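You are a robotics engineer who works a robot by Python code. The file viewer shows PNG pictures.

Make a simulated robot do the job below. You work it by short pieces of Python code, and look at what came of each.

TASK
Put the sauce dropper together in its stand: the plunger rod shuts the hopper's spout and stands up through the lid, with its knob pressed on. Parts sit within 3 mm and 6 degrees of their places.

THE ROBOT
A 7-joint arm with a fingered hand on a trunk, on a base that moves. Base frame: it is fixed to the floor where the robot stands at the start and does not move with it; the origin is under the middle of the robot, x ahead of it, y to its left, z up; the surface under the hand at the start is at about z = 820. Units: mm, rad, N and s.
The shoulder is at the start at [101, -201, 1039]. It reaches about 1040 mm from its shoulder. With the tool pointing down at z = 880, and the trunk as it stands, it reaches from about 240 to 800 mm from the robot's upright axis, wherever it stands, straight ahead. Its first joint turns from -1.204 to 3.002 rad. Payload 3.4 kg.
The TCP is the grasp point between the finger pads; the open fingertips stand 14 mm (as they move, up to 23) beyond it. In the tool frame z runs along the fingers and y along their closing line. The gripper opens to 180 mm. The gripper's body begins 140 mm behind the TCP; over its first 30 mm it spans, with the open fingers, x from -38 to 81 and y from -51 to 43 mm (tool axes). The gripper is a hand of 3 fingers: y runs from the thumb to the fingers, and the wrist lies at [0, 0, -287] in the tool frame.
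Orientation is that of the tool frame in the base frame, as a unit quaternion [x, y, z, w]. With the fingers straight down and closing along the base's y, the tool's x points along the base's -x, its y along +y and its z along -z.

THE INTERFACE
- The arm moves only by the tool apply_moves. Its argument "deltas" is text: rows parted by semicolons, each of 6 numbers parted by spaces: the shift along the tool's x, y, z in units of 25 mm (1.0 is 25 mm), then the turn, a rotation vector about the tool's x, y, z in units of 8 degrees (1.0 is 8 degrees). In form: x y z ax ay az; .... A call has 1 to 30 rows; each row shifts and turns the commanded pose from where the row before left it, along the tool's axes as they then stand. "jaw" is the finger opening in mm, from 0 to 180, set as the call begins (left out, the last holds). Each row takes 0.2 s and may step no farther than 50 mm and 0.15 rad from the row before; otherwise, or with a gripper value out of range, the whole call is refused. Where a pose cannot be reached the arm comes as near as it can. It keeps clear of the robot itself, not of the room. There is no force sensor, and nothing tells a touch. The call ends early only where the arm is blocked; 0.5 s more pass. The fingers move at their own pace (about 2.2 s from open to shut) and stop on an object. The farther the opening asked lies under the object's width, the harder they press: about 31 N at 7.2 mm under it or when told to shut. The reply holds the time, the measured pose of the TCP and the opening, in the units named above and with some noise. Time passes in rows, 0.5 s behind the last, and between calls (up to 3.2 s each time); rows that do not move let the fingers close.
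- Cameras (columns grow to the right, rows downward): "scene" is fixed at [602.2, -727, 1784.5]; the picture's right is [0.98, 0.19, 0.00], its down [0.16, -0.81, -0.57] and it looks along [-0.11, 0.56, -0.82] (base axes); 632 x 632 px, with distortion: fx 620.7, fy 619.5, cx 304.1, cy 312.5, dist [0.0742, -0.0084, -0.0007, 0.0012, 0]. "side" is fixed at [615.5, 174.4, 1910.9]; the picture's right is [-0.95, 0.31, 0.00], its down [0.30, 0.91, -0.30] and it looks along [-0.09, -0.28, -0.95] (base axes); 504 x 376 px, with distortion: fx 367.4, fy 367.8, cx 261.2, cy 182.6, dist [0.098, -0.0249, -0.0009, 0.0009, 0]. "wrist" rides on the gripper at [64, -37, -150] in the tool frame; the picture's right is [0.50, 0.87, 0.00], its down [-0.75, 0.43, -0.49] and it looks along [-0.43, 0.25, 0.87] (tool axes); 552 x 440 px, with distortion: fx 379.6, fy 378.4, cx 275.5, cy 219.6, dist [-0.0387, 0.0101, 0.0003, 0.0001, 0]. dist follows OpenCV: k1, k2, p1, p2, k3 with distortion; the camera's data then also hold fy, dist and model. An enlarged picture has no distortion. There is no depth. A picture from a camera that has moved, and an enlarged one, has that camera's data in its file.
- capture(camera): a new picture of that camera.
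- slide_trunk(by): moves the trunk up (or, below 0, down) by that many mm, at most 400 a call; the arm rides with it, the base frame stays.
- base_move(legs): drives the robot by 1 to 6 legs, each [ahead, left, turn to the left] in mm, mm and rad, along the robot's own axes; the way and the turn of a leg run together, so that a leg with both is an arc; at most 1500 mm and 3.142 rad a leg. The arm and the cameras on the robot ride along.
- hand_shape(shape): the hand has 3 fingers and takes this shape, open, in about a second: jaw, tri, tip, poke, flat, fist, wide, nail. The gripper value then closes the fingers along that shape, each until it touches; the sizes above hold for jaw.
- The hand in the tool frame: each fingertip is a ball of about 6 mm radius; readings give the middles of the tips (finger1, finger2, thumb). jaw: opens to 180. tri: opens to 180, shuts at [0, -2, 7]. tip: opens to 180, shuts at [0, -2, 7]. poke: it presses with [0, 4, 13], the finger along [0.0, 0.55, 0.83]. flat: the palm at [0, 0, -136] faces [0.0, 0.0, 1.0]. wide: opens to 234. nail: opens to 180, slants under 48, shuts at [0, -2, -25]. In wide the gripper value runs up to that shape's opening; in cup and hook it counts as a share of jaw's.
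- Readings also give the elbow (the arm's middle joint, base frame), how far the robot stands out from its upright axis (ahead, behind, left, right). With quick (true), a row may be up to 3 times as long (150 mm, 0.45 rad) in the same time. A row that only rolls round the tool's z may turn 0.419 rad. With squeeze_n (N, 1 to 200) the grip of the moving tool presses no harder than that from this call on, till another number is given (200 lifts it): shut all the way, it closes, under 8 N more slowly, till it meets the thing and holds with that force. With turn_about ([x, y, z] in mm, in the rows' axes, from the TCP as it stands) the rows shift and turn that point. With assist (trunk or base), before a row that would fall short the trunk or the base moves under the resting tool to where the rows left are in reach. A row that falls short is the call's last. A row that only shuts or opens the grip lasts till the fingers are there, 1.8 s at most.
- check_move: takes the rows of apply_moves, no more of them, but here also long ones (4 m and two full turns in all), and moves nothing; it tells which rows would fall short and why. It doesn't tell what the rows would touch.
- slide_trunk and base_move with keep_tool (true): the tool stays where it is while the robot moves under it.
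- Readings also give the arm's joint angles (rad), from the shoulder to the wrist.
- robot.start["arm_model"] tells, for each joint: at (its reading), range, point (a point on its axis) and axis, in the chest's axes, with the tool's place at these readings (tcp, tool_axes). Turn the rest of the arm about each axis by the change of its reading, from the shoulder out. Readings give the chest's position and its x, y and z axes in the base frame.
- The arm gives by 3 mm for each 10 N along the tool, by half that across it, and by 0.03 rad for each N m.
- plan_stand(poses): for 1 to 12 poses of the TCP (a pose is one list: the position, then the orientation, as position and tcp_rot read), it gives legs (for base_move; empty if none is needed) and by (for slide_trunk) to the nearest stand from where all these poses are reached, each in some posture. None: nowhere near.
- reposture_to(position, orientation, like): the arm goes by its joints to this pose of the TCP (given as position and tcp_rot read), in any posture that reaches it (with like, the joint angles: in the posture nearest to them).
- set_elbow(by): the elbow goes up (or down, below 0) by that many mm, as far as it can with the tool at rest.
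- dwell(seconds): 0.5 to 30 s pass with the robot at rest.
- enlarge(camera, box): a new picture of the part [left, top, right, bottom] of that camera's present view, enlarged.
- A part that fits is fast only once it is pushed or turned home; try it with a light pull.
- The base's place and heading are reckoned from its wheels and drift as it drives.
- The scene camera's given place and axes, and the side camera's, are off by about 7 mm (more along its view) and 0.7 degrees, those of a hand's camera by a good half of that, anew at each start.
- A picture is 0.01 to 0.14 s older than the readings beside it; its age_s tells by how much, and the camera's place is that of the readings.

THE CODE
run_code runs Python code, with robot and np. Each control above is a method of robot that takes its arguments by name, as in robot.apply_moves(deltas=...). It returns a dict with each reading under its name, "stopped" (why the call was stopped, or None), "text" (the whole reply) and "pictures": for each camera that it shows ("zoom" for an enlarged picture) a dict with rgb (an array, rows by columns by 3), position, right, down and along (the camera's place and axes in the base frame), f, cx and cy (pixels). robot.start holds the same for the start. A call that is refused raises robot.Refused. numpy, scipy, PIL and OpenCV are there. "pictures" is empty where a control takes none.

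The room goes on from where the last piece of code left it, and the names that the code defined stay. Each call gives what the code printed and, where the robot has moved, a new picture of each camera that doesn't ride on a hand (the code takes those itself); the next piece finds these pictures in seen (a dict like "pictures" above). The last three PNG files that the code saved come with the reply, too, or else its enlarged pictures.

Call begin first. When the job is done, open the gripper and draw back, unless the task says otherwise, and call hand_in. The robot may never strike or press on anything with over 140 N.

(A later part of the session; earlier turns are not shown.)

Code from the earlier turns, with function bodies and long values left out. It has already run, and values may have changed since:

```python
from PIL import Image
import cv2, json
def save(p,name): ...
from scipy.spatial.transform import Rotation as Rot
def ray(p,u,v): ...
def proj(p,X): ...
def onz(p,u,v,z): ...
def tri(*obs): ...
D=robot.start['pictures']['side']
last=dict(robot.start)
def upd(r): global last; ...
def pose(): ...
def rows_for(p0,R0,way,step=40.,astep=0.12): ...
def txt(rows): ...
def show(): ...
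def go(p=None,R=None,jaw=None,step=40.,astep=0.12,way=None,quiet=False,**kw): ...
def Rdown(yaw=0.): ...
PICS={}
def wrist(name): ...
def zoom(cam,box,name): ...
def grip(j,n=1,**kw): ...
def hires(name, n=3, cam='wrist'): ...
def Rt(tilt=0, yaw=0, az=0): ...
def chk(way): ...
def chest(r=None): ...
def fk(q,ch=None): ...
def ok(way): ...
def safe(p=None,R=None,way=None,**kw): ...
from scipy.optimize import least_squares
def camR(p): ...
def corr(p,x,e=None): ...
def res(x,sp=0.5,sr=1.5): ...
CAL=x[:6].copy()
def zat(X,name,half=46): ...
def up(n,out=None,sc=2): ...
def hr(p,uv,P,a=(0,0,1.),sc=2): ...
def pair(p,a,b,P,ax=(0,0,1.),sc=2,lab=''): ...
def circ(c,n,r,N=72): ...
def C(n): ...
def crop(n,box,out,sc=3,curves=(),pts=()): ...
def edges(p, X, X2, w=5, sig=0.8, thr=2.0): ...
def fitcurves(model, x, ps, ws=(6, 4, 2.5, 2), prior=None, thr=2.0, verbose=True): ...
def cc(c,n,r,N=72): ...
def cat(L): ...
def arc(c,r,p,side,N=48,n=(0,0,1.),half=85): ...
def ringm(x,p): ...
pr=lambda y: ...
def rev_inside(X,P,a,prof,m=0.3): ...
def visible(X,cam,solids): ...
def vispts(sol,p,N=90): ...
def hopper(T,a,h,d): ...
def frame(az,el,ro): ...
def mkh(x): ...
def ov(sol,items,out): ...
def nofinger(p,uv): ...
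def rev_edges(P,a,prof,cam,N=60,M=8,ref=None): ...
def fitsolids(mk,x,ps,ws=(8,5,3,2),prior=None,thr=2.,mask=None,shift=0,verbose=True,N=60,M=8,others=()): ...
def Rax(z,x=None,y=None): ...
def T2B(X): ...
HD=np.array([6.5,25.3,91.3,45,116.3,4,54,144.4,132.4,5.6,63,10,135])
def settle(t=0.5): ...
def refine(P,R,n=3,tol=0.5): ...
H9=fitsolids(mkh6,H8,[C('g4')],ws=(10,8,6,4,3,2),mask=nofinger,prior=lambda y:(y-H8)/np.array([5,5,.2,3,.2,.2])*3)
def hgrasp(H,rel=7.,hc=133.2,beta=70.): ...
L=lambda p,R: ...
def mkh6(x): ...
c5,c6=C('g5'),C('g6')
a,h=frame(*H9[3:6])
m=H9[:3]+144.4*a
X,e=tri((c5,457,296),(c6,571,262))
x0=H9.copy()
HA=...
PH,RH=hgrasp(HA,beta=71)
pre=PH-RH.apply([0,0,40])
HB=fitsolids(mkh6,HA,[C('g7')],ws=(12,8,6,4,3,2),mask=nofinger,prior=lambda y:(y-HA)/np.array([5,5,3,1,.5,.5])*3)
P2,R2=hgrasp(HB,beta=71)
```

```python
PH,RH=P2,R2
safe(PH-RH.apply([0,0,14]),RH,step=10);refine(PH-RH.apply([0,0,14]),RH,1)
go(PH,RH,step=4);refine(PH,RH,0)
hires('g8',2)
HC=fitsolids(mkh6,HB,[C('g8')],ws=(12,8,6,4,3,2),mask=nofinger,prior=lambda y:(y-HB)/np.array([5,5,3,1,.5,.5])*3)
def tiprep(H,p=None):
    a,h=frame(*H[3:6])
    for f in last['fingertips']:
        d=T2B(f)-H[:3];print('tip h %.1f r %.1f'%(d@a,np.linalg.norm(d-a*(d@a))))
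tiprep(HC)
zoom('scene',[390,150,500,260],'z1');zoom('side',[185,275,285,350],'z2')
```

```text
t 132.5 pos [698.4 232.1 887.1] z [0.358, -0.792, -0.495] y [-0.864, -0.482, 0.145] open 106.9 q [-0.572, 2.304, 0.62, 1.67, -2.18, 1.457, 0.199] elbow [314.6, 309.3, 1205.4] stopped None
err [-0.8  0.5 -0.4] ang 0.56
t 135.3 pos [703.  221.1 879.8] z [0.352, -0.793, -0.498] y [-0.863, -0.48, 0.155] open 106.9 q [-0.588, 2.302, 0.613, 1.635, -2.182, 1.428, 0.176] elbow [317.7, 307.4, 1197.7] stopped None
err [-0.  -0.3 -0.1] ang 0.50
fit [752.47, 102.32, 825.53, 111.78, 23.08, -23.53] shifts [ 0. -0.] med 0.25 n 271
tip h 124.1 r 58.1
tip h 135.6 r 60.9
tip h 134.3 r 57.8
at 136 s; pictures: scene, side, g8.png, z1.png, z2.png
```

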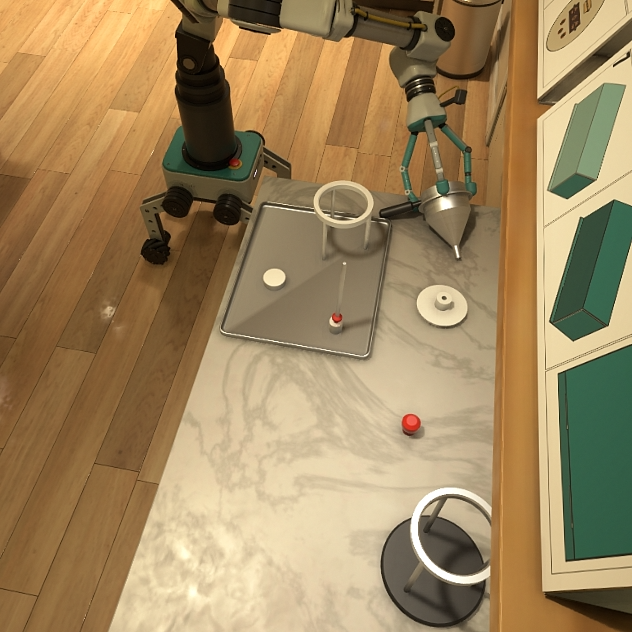

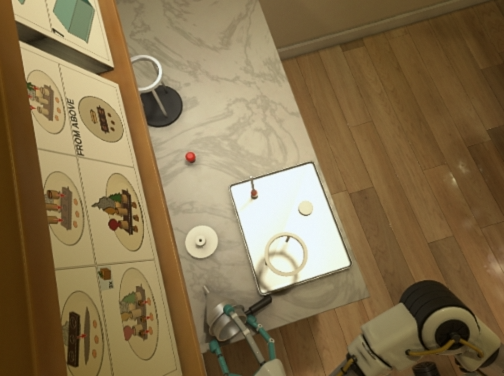

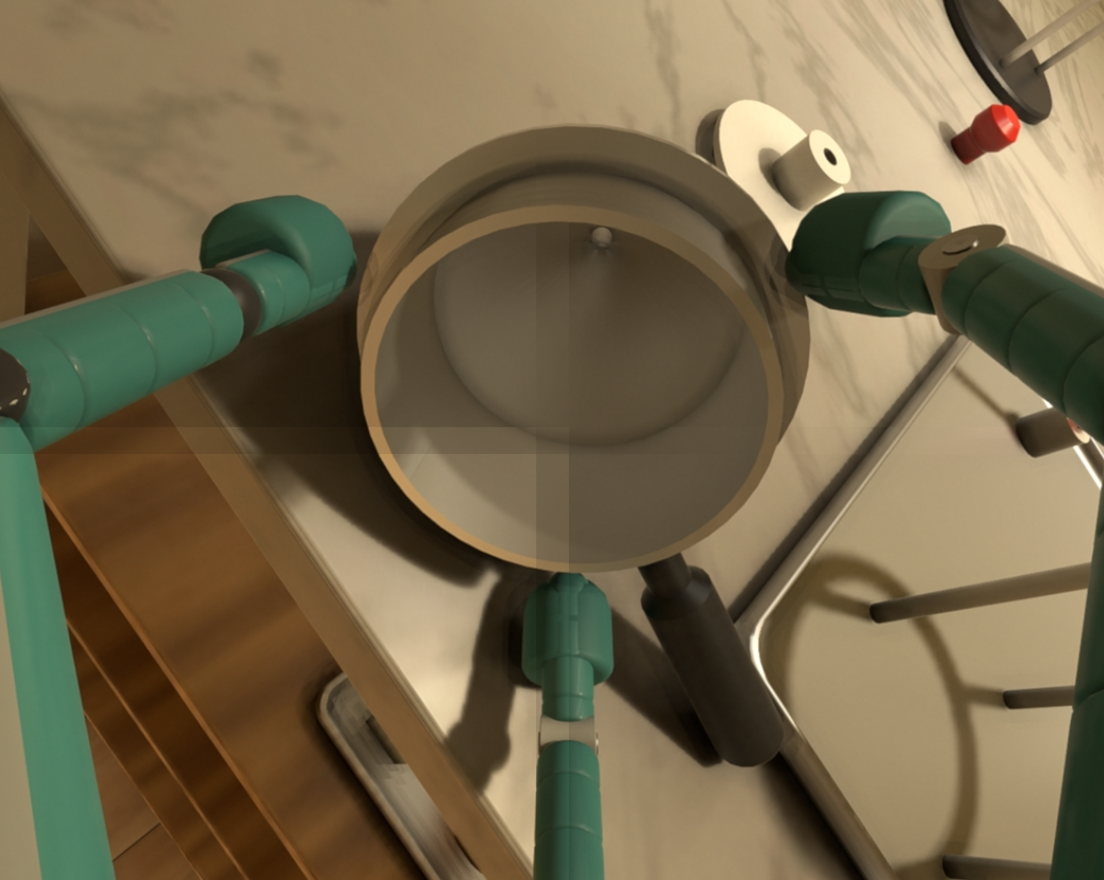

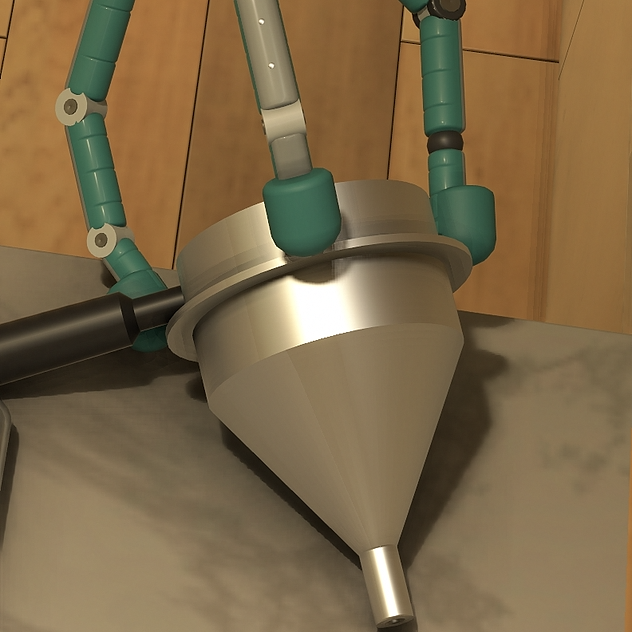

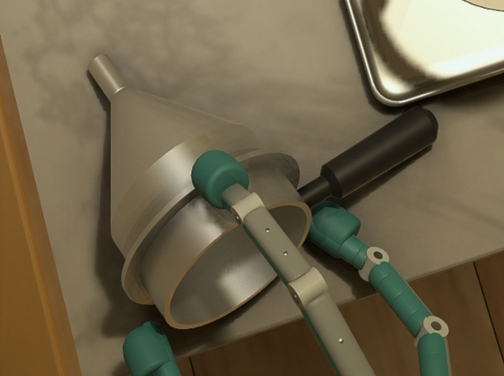

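```python
PH,RH=hgrasp(HC,beta=71,hc=134.5,rel=6.5)
go(PH,RH,step=2);refine(PH,RH,1);tiprep(HC)
grip(94,2);tiprep(HC)
grip(0,4,squeeze_n=10);tiprep(HC)
grip(0,4,squeeze_n=200);tiprep(HC)
p,R=pose();go(p+[0,0,15],R,step=3);settle();print(last['fingertips'],last['opening'])
hires('g9',2);zoom('scene',[370,140,500,270],'z1')
```

```text
t 136.7 pos [704.5 222.7 882. ] z [0.358, -0.795, -0.489] y [-0.864, -0.481, 0.15] open 106.9 q [-0.588, 2.306, 0.611, 1.641, -2.189, 1.433, 0.19] elbow [319.1, 310.2, 1202.4] stopped None
err [-1.   0.3  0.3] ang 0.43
tip h 127.6 r 59.4
tip h 137.1 r 59.3
tip h 136.8 r 58.2
94 -> 95.0 [[46.6, 27.4, 7.0], [-47.2, 26.8, 6.6], [-0.2, -52.7, 8.3]] None
tip h 129.4 r 54.2
tip h 138.5 r 54.5
tip h 136.9 r 51.9
0 -> 83.6 [[41.8, 24.0, 7.0], [-41.4, 24.0, 7.5], [0.3, -47.9, 7.1]] None
tip h 129.8 r 48.3
tip h 137.0 r 48.2
tip h 137.5 r 47.1
0 -> 81.2 [[41.2, 24.9, 6.8], [-43.0, 24.8, 6.2], [-0.3, -45.2, 5.6]] None
tip h 131.2 r 48.5
tip h 139.7 r 50.2
tip h 140.3 r 43.8
t 143.5 pos [702.8 222.  897.8] z [0.361, -0.796, -0.485] y [-0.863, -0.482, 0.149] open 81.1 q [-0.557, 2.307, 0.609, 1.644, -2.176, 1.443, 0.168] elbow [313.6, 307.4, 1206.6] stopped None
[[41.2, 24.9, 6.8], [-43.0, 24.8, 6.2], [-0.3, -45.2, 5.6]] 81.1
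at 144 s; pictures: scene, side, g9.png, z1.png
```

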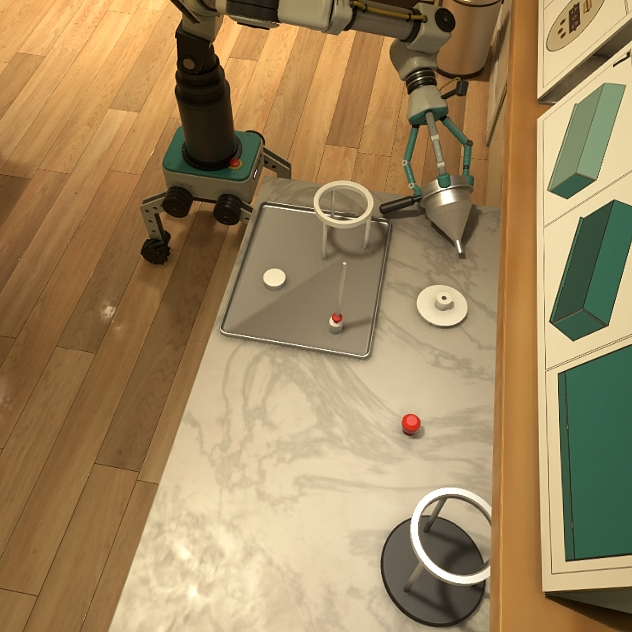

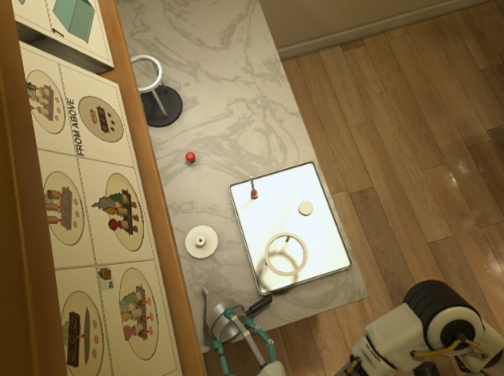

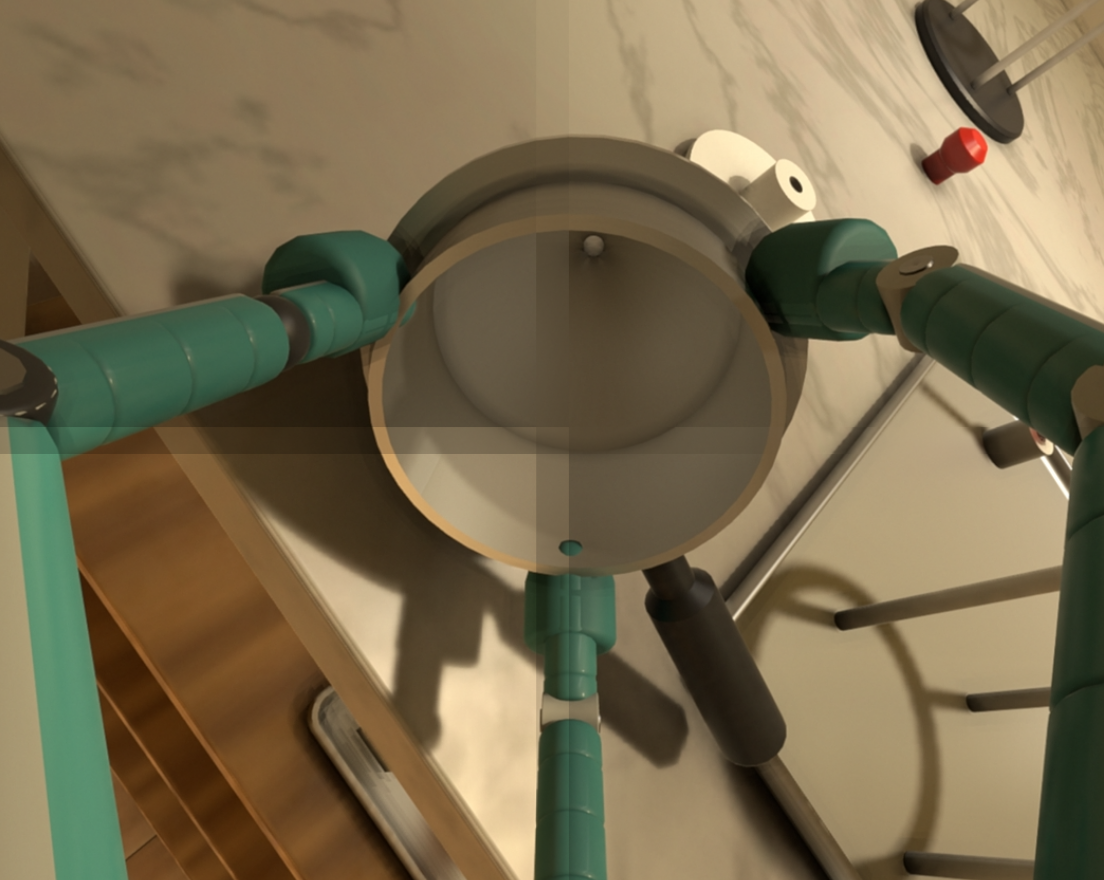

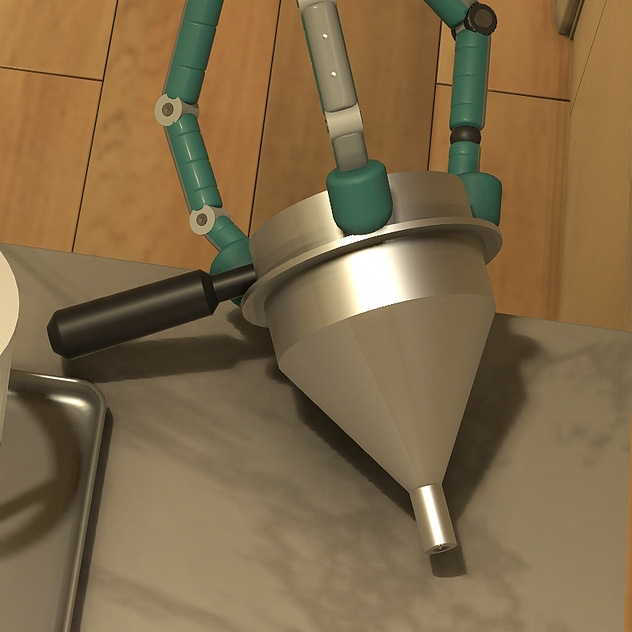

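```python
def toolcam(n):
    # picture with its camera expressed in the tool frame (nominal mount + calibration)
    p=dict(PICS[n] if isinstance(n,str) else n);p['position']=CAMP.copy();p['right'],p['down'],p['along']=CAMR.T
    return corr(p,CAL)
Ps=[];Rs=[]
for n,p in PICS.items():
    if p.get('cam')=='wrist':
        P,R=p['tcp'];Ps.append(R.inv().apply(p['position']-P));Rs.append((R.inv()*Rot.from_matrix(camR(p))).as_quat())
CAMP=np.median(Ps,0);CAMR=Rot.from_quat(Rs).mean().as_matrix();print(CAMP,np.std(Ps,0),CAMR.T.round(4).tolist())
def mkhp(x):
    R=Rot.from_rotvec(np.radians(x[3:6]));a=R.apply([0,0,-1.]);h=R.apply([1,0,0.])
    s=hopper(x[:3]-132.4*a,a,h,HD);return s+[(s[0][0],s[0][1],[(HD[7],42.),(HD[7]+.01,0)])]
a,h=frame(*HC[3:6]);Rh=RH.inv()*Rax(-a,x=h)
IH0=np.r_[RH.inv().apply(HC[:3]+132.4*a-PH),np.degrees(Rh.as_rotvec())];print(IH0)
def inhand(n,x0):
    x=fitsolids(mkhp,x0,[toolcam(n)],ws=(10,8,6,4,3,2),mask=nofinger)
    s=mkhp(x);a=s[0][1];T=s[0][0]
    print('axis',a.round(3).tolist(),'tilt %.1f'%np.degrees(np.arccos(-a[2])),'tips h',[round(float((np.array(f)-T)@a),1) for f in last['fingertips']],'spout px',proj(toolcam(n),T+27*a))
    return x
IH=inhand('g9',IH0)
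p,R=pose()
safe(way=[(p+[0,0,60],R),([680,280,1100],R)],step=15)
safe([640,330,1190],Rt(20,30),step=20,astep=0.06);settle()
hires('g10',2);IH=inhand('g10',IH)
```

```text
[  63.4  -36.8 -150. ] [0.7 1.1 0.9] [[0.5, 0.866, 0.0007], [-0.7538, 0.4356, -0.4921], [-0.4265, 0.2455, 0.8705]]
[  0.2   0.1   9.1   4.3   6.7 124.4]
fit [-0.54, 2.13, 9.07, 3.87, 4.81, 124.6] shifts [ 0. -0.] med 0.26 n 246
axis [-0.08, -0.035, -0.996] tilt 5.0 tips h [130.5, 137.9, 137.5] spout px [[592.5 248.3]]
t 147.5 pos [ 678.9  281.  1101.6] z [0.361, -0.796, -0.485] y [-0.863, -0.482, 0.149] open 81.0 q [-0.244, 2.388, 0.717, 1.604, -1.953, 1.646, -0.124] elbow [264.9, 335.4, 1284.4] stopped None
t 155.2 pos [ 640.5  330.  1188.5] z [0.337, -0.004, -0.941] y [-0.468, 0.867, -0.171] open 80.5 q [-0.267, 2.257, 1.038, 0.965, -1.244, 1.817, 1.042] elbow [249.6, 303.6, 1259.6] stopped None
fit [-0.16, 3.82, 9.36, 3.6, 5.25, 124.12] shifts [0. 0.] med 0.24 n 236
axis [-0.08, -0.042, -0.996] tilt 5.2 tips h [130.6, 137.7, 136.5] spout px [[598.9 250.7]]
at 156 s; pictures: scene, side, g10.png
```

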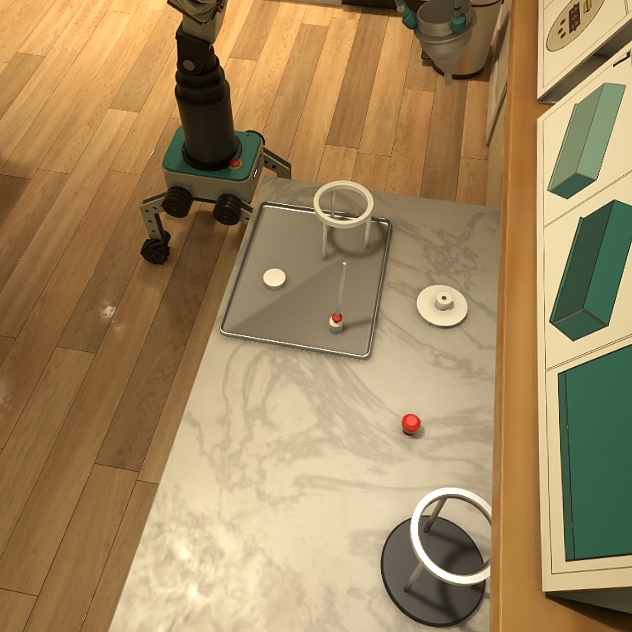

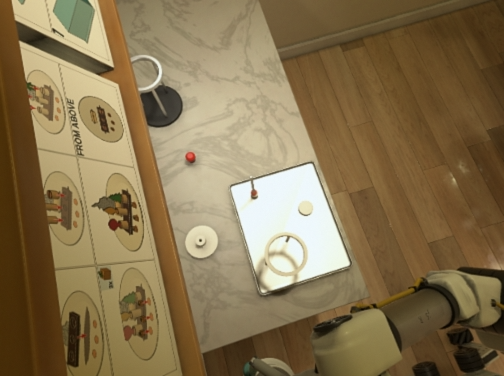

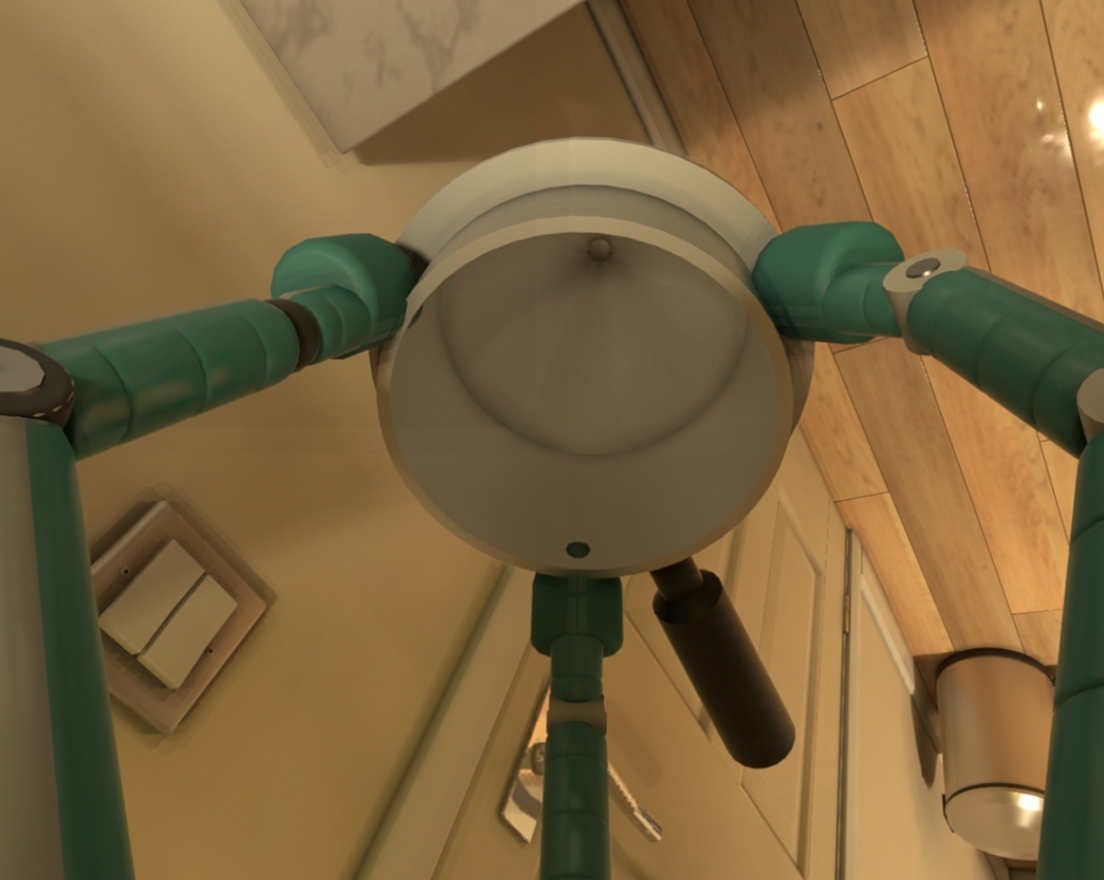

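```python
print('right wall',onz(C(D),330,48,0),onz(C(D),480,18,0))
s=mkhp(IH);print('spout tip',T2B(s[0][0]),'handle end',T2B(s[1][0]+135*s[1][1]))
x,y,hd=last['robot x, y, heading']
d=Rot.from_euler('z',-hd).apply([0-x,0-y,0])
r=upd(robot.base_move(legs=[[float(d[0]),float(d[1]),float(-hd)]]));settle(1.5);show();print(last['robot x, y, heading'])
hires('p0',2);IH=inhand('p0',IH)
```

```text
right wall [ -240.7 -1083.9     0. ] [-1165.9  -980.4     0. ]
spout tip [ 675.9  332.9 1051.3] handle end [ 652.   468.3 1181.2]
t 162.5 pos [ 647.7 -463.9 1188.9] z [0.341, -0.0, -0.94] y [-0.472, 0.865, -0.171] open 80.2 q [-0.265, 2.255, 1.038, 0.97, -1.243, 1.813, 1.047] elbow [253.1, -494.2, 1259.2] stopped None
[6.9, -9.9, -0.007]
fit [-0.3, 3.94, 9.38, 3.61, 5.18, 124.45] shifts [-0. -0.] med 0.27 n 236
axis [-0.08, -0.041, -0.996] tilt 5.1 tips h [131.4, 137.7, 136.6] spout px [[598.7 251.2]]
at 163 s; pictures: scene, side, p0.png
```

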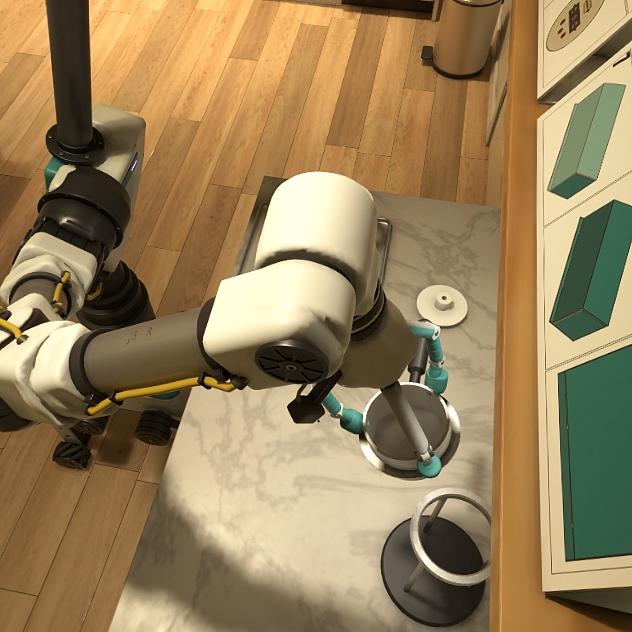

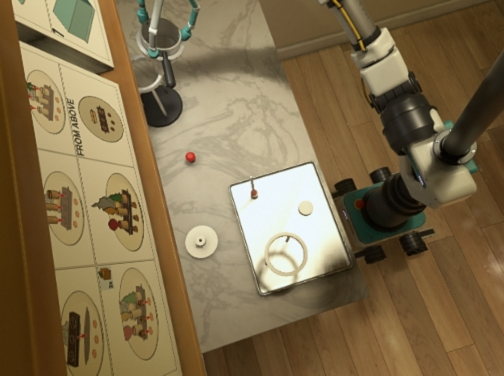

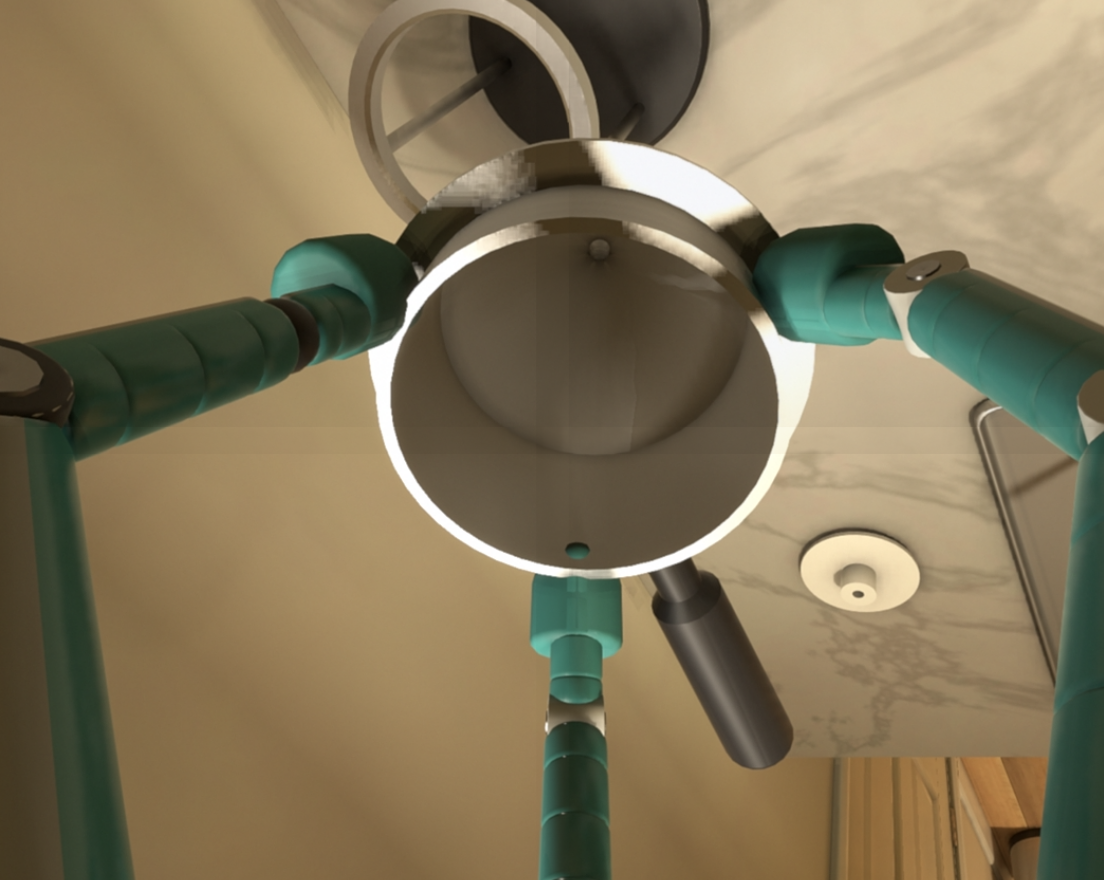

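```python
def housing(p,R,q):
    _,_,pts,axs=fk(q);w=p+R.apply([0,0,-287]);ax=axs[5]
    if (pts[4]-w)@ax>0: ax=-ax      # ax points away from the forearm
    return w,ax,pts
w,ax,pts=housing(*pose(),last['joint angles']);print(w,ax)
PICS['sc']=robot.capture(camera='scene')['pictures']['scene']
crop('sc',[150,140,500,490],'o',2,[circ(w+ax*s,ax,40,40) for s in (45,-35,-105)]+[vispts(mkhp_b,C('sc')) for mkhp_b in [[(T2B(s[0]),pose()[1].apply(s[1]),s[2]) for s in mkhp(IH)]]])
safe([630,-400,1170],Rt(20,30),step=15);settle(1);hires('p1',2)
safe([600,-460,1140],Rt(25,30),step=15);settle(1);hires('p2',2)
```

```text
[ 549.9 -463.9 1458.7] [-0.  1. -0.]
t 164.0 pos [ 630.9 -398.8 1169.4] z [0.343, -0.001, -0.939] y [-0.471, 0.865, -0.173] open 80.2 q [-0.227, 2.229, 1.031, 1.213, -1.204, 1.765, 1.255] elbow [243.2, -499.5, 1254.5] stopped None
t 166.5 pos [ 597.2 -457.5 1140.6] z [0.425, 0.003, -0.905] y [-0.454, 0.866, -0.21] open 80.2 q [-0.143, 2.0, 1.031, 1.391, -1.318, 1.737, 1.232] elbow [197.0, -550.9, 1203.9] stopped None
at 168 s; pictures: scene, side, o.png, p1.png, p2.png
```

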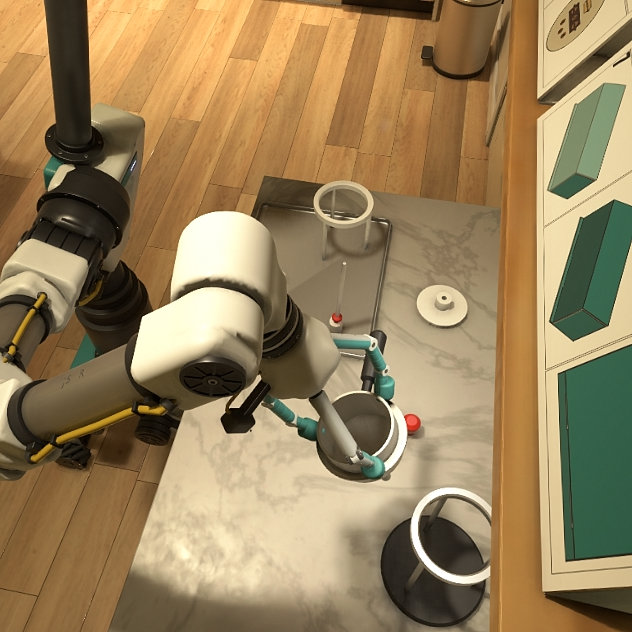

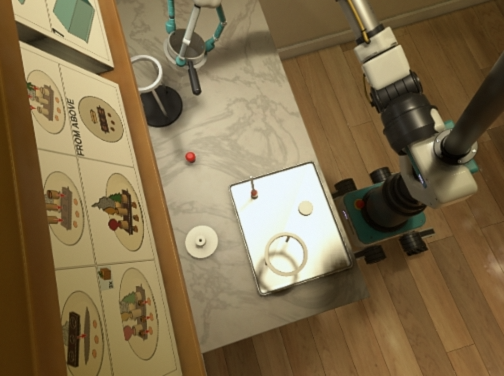

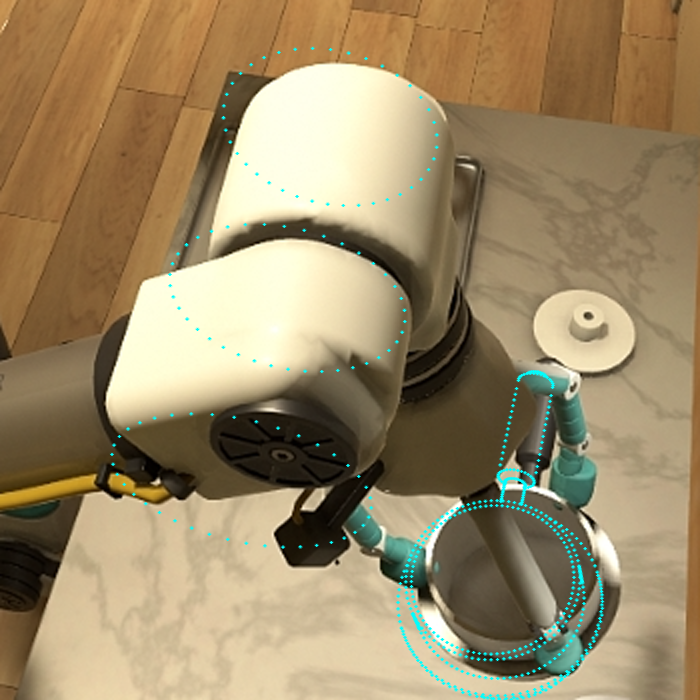

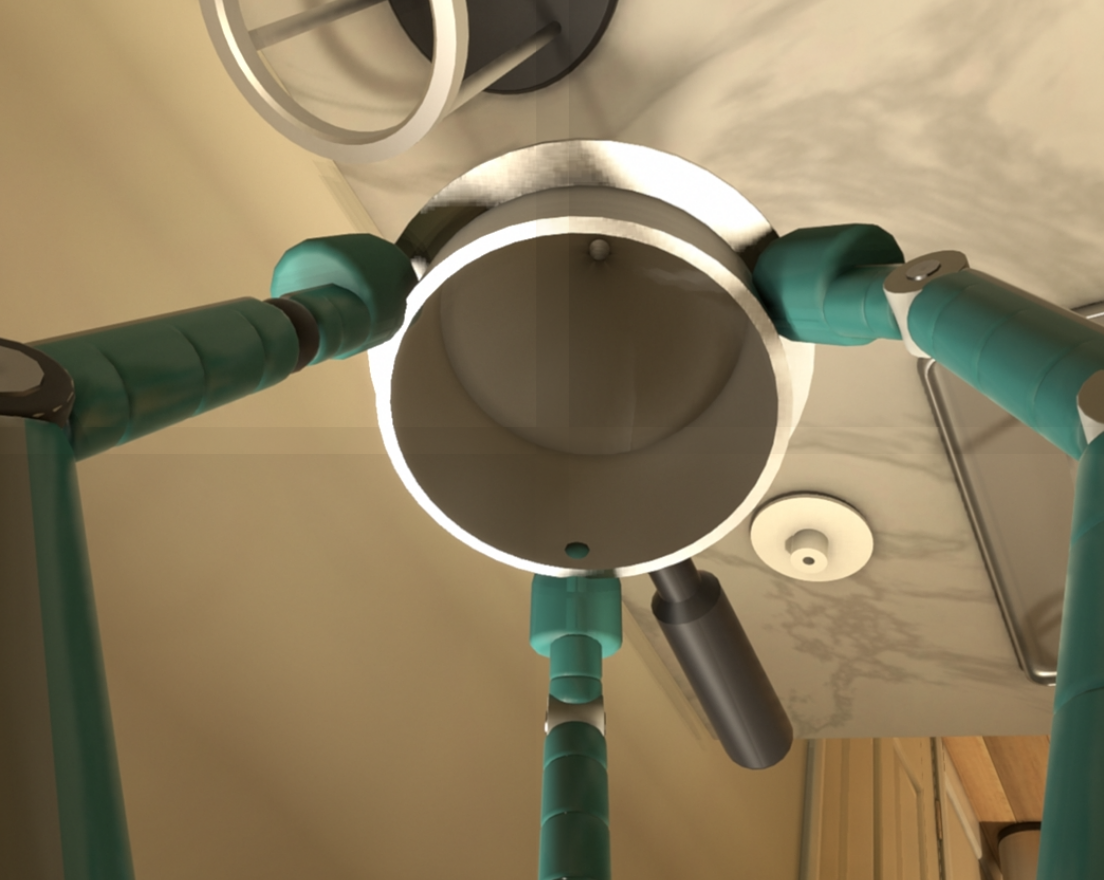

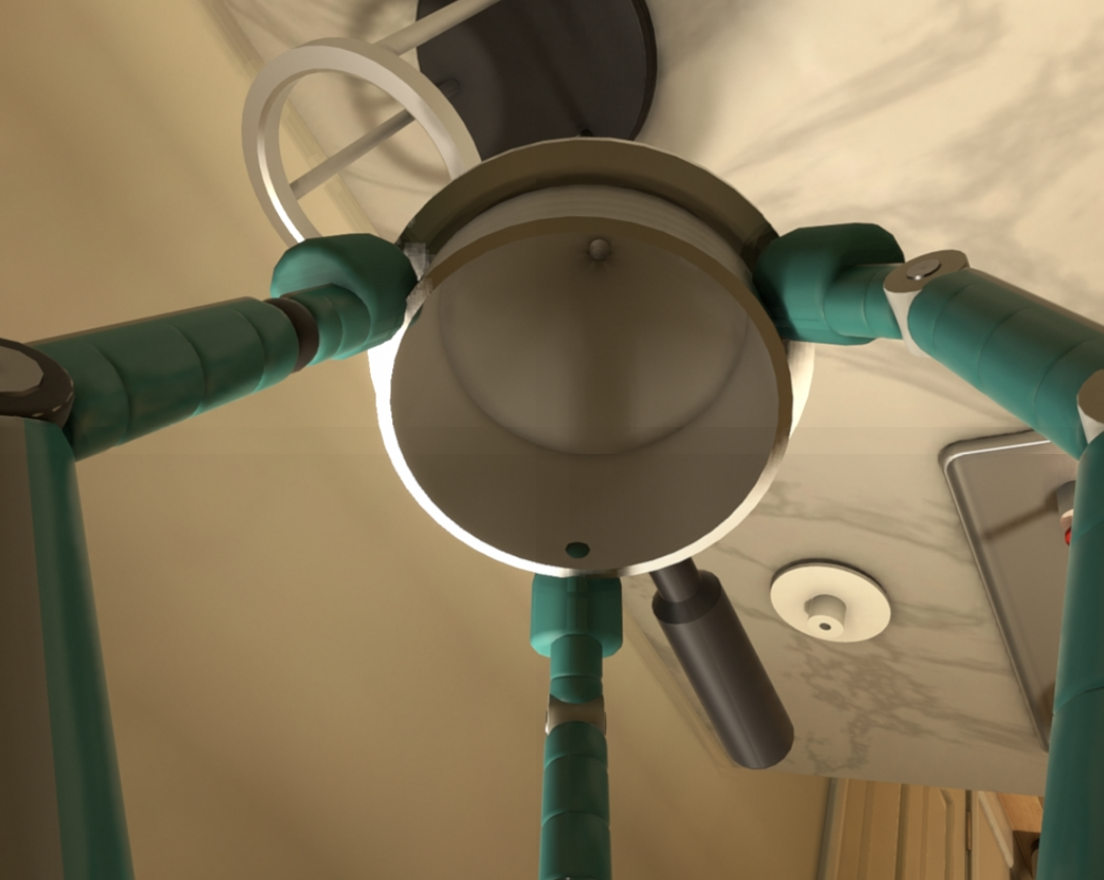

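```python
def ringm(x,p):
    c=np.array(x[:3]);b=c-[0,0,x[5]]
    # outer outline, and inner outline
    return cat([arc(c,x[4],p,'far',half=85),arc(b,x[4],p,'near',half=70),arc(b,x[3],p,'far',half=65),arc(c-[0,0,x[6]],x[3],p,'near',half=60)])
def heldmask(p,sol):
    P,R=p['tcp'];m=np.zeros(p['rgb'].shape[:2],np.uint8)
    for s in sol[:2]:
        X=np.concatenate([circ(s[0]+h*s[1],s[1],r+1) for h,r in s[2]]);uv=proj(p,P+R.apply(X))
        cv2.fillConvexPoly(m,cv2.convexHull(uv.astype(np.int32)),1)
    im=np.asarray(p['rgb']).astype(int);m|=(im[...,1]>im[...,0]+8).astype(np.uint8)
    return cv2.dilate(m,np.ones((15,15),np.uint8))>0
def fitcurves(model,x,ps,ws=(6,4,2.5,2),prior=None,thr=2.,masks=None,shift=0):
    x=np.array(x,float);n=len(x);y=np.r_[x,np.zeros(2*len(ps))]
    def sh(y,i): q=dict(ps[i]);q['cx']=q['cx']+y[n+2*i];q['cy']=q['cy']+y[n+2*i+1];return q
    sc=np.repeat([max(shift,1e-3)*p['f']/np.linalg.norm(p['position']-x[:3]) for p in ps],2)
    for w in ws:
        E=[]
        for i,p in enumerate(ps):
            e=edges(sh(y,i),*model(y[:n],p),w=w,thr=thr);g=e[2]
            if masks is not None and masks[i] is not None:
                m=masks[i];g=g&~m[np.clip(e[0][:,1].round().astype(int),0,m.shape[0]-1),np.clip(e[0][:,0].round().astype(int),0,m.shape[1]-1)]
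            E.append((e[0],e[1],g))
        def f(z):
            r=[((proj(sh(z,i),model(z[:n],p)[0])-e[0])*e[1]).sum(1)[e[2]] for i,(p,e) in enumerate(zip(ps,E))]
            return np.concatenate(r+[z[n:]/sc*2]+([prior(z[:n])] if prior else []))
        s=least_squares(f,y,loss='cauchy',f_scale=max(.6,w/4));y=s.x
    r=f(y);print('fit',np.round(y[:n],2).tolist(),'shifts',y[n:],'med',round(float(np.median(np.abs(r))),2),'n',len(r))
    return y[:n]
ps=[C(n) for n in ('p0','p1','p2')];ms=[heldmask(p,mkhp(IH)) for p in ps]
x0=np.array([738,-507,1008,46.5,56,12,2.])
prr=lambda y:(y-x0)[3:]/np.array([.5,.5,.3,.7])*2
SN=fitcurves(ringm,x0,ps,ws=(20,14,8,5,3,2),prior=prr,masks=ms,shift=0.6)
ims=[crop(n,[170,0,620,280],None,1.4 if 0 else 2,[ringm(SN,C(n))[0]]) for n in ('p0','p1','p2')]
Image.fromarray(np.hstack(ims)).resize((2025,420)).save('o.png')
print('lid',tri((C('p0'),858,594),(C('p1'),808,561),(C('p2'),825,626)),[onz(C(n),*uv,852.5) for n,uv in (('p0',(858,594)),('p1',(808,561)),('p2',(825,626)))])
```

```text
fit [731.13, -509.58, 1016.06, 49.4, 56.01, 6.55, -9.93] shifts [-0.9  0.4  0.  -1.3 17.  -0.1] med 0.49 n 284
lid (array([722.2, -48.8, 863.6]), [0.40061289830507946, 1.0558422246279575, 1.2010933067340037]) [array([726.6, -36.7, 852.5]), array([727.2, -39.3, 852.5]), array([727.6, -34.6, 852.5])]
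at 168 s; pictures: none, as the robot has not moved
```

```python
MP={'p0':[(349,95),(353,140),(380,190),(405,219),(356,52),(385,10)],'p1':[(201,2),(220,57),(262,113),(320,153),(370,163),(410,150)],'p2':[(242,125),(250,180),(275,228),(287,246),(252,82)]}
def f(x):
    return [np.linalg.norm(onz(C(n),*uv,x[2])[:2]-x[:2])-56 for n in MP for uv in MP[n]]+[(x[2]-1008)/1.]
s=least_squares(f,[738,-507,1008]);print(s.x,s.fun)
x0=np.r_[s.x,46.5,56,12,2.]
prr=lambda y:(y-x0)[2:]/np.array([1.,.3,.3,.2,.4])*5
SN=fitcurves(ringm,x0,ps,ws=(6,4,3,2),prior=prr,masks=ms,shift=0.6)
ims=[crop(n,[170,0,620,280],None,2,[ringm(SN,C(n))[0]]) for n in ('p0','p1','p2')]
Image.fromarray(np.hstack(ims)).resize((2025,420)).save('o.png')
```

```text
[ 736.  -510.1 1009.2] [-0.2  0.8 -1.  -0.9  0.1 -0.3 -0.5 -0.1 -1.2 -1.1 -0.   0.4 -0.4  0.9
  1.1  2.2 -0.7  1.2]
fit [736.3, -510.26, 1009.2, 46.3, 56.01, 12.0, 2.65] shifts [-0.1  0.7 -0.7 -0.3  0.6  4.3] med 0.16 n 317
at 168 s; pictures: none, as the robot has not moved
```

View /workdir/runs/start0/o.png

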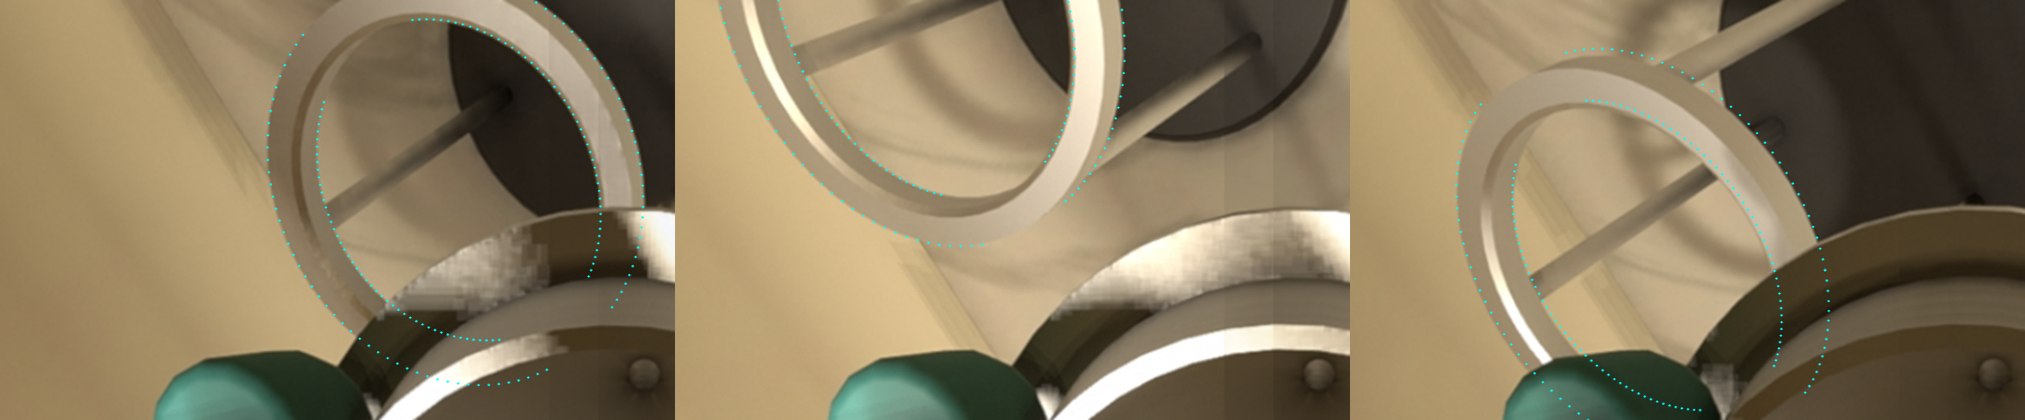

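```python
RC=SN[:3].copy()
def profdist(X,T,a,prof):
    d=X-T;h=d@a;r=np.linalg.norm(d-np.outer(h,a),axis=1);P=np.stack([h,r],1);pr_=np.array([(prof[0][0],0)]+list(prof)+[(prof[-1][0],0)],float);best=np.full(len(X),1e9)
    for A,B in zip(pr_[:-1],pr_[1:]):
        t=np.clip((P-A)@(B-A)/max((B-A)@(B-A),1e-9),0,1);best=np.minimum(best,np.linalg.norm(P-A-np.outer(t,B-A),axis=1))
    return np.where(rev_inside(X,T,a,prof,0),-best,best)
def ringpts(c): return np.concatenate([circ(c+[0,0,z],[0,0,1],r,60) for z,r in [(-12,46.4),(-7,46.4),(-2.6,46.4),(0,48.5),(0,52),(0,56)]])
def shelfclear(p,R):
    out=[]
    for z,r in [(-287,44),(-250,44),(-210,40),(-160,48)]:
        w=p+R.apply([0,0,z]);out.append(np.hypot(max(695-w[0],0),max(1361-w[2],0))-r)
    return min(out)
def hpose(F,tau,IHx=None,hdir=(0,1,0)):
    IHx=IH if IHx is None else IHx
    t=np.radians(tau);a=np.array([-np.sin(t),0,np.cos(t)]);Rh=Rax(-a,x=hdir);R=Rh*Rot.from_rotvec(np.radians(IHx[3:6])).inv()
    return np.array(F)+(132.4-116.3)*a-R.apply(IHx[:3]),R,a
HDIR=(0.08,1,0)
prof=mkhp(IH)[0][2];RP=ringpts(RC)
for Lf,tau in [(120,25),(90,25),(70,22),(55,20),(45,18),(36,16),(30,14),(24,13),(20,12),(16,10),(12,8),(9,6),(6,4),(3,2),(0.5,0)]:
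    best=max(((profdist(RP,RC+[dx,0,Lf]-116.3*hpose(RC,tau)[2],hpose(RC,tau)[2],prof).min(),dx) for dx in np.arange(-60,5,.25)))
    p,R,a=hpose(RC+[best[1],0,Lf],tau,hdir=HDIR);print(Lf,tau,'ring clr %.1f dx %.1f'%best,'shelf %.1f'%shelfclear(p,R),p,R.apply([0,0,1]).round(2).tolist())
```

```text
120 25 ring clr 43.3 dx -48.0 shelf 71.6 [ 678.3 -513.8 1152.8] [0.5, 0.0, -0.86]
90 25 ring clr 28.8 dx -37.5 shelf 84.1 [ 688.8 -513.8 1122.8] [0.5, 0.0, -0.86]
70 22 ring clr 22.5 dx -18.0 shelf 61.6 [ 709.5 -513.9 1103.3] [0.46, 0.0, -0.89]
55 20 ring clr 15.0 dx -10.8 shelf 51.5 [ 717.6 -513.9 1088.5] [0.42, 0.0, -0.91]
45 18 ring clr 10.1 dx -6.2 shelf 42.7 [ 723.  -513.9 1078.8] [0.39, 0.0, -0.92]
36 16 ring clr 6.5 dx -3.8 shelf 31.8 [ 726.3 -513.9 1070. ] [0.36, 0.0, -0.93]
30 14 ring clr 4.4 dx -2.2 shelf 21.6 [ 728.7 -513.9 1064.2] [0.33, 0.0, -0.94]
24 13 ring clr 2.0 dx -1.5 shelf 18.1 [ 729.9 -513.9 1058.3] [0.31, 0.0, -0.95]
20 12 ring clr 1.2 dx -4.0 shelf 17.0 [ 727.8 -513.9 1054.4] [0.29, 0.0, -0.96]
16 10 ring clr 0.8 dx -3.0 shelf 8.3 [ 729.7 -513.9 1050.5] [0.26, 0.0, -0.97]
12 8 ring clr 0.6 dx -2.2 shelf 1.3 [ 731.3 -513.9 1046.7] [0.23, 0.0, -0.97]
9 6 ring clr 0.6 dx -1.5 shelf -4.3 [ 733.  -513.9 1043.7] [0.19, 0.0, -0.98]
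6 4 ring clr 0.9 dx -1.0 shelf -6.6 [ 734.4 -513.9 1040.8] [0.16, 0.0, -0.99]
3 2 ring clr 1.1 dx -0.2 shelf -5.6 [ 736.  -513.9 1037.8] [0.12, 0.0, -0.99]
0.5 0 ring clr 0.5 dx 0.8 shelf -4.1 [ 737.9 -513.9 1035.3] [0.09, 0.0, -1.0]
at 168 s; pictures: none, as the robot has not moved
```

```python
def hp(Lf,tau,dx,off=(0,0,0)): return hpose(RC+[dx,0,Lf]+off,tau,hdir=HDIR)[:2]
way=[hp(135,25,-70),hp(125,25,-50),hp(90,25,-36),hp(70,22,-18),hp(55,20,-10.8)]
print(ok(way+[hp(24,13,-1.5),hp(8,8,-2)]))
safe(way=way[:2],step=15,astep=0.04);refine(*way[1],1);hires('p3',2)
safe(way=way[2:],step=8,astep=0.03);refine(*way[-1],1);hires('p4',2)
print(housing(*pose(),last['joint angles']))
zoom('side',[100,25,200,125],'z1')
```

```text
True
t 169.5 pos [ 678.6 -514.7 1157.5] z [0.499, -0.003, -0.866] y [-0.437, 0.862, -0.255] open 80.5 q [-0.272, 2.1, 1.04, 1.079, -1.319, 1.604, 1.005] elbow [233.1, -530.9, 1214.8] stopped None
err [-0.1 -0.6  0.2] ang 0.29
t 174.1 pos [ 717.5 -512.9 1087.5] z [0.423, 0.007, -0.906] y [-0.463, 0.861, -0.21] open 80.5 q [-0.401, 2.147, 0.998, 1.012, -1.267, 1.538, 0.972] elbow [265.8, -519.2, 1205.0] stopped None
err [-2.2  0.6 -0.2] ang 0.29
(array([ 594.2, -513.5, 1348.4]), array([0.1, 1. , 0. ]), array([[ 111.4, -136.8, 1035.5],
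       [ 110.9, -211.7, 1035.4],
       [ 150.2, -308.6, 1084.2],
       [ 269.7, -520.5, 1204.3],
       [ 368.4, -558.1, 1257.2],
       [ 593.7, -506.8, 1353.8],
       [ 617.1, -507.1, 1303.9]]))
at 176 s; pictures: scene, side, p3.png, p4.png, z1.png
```

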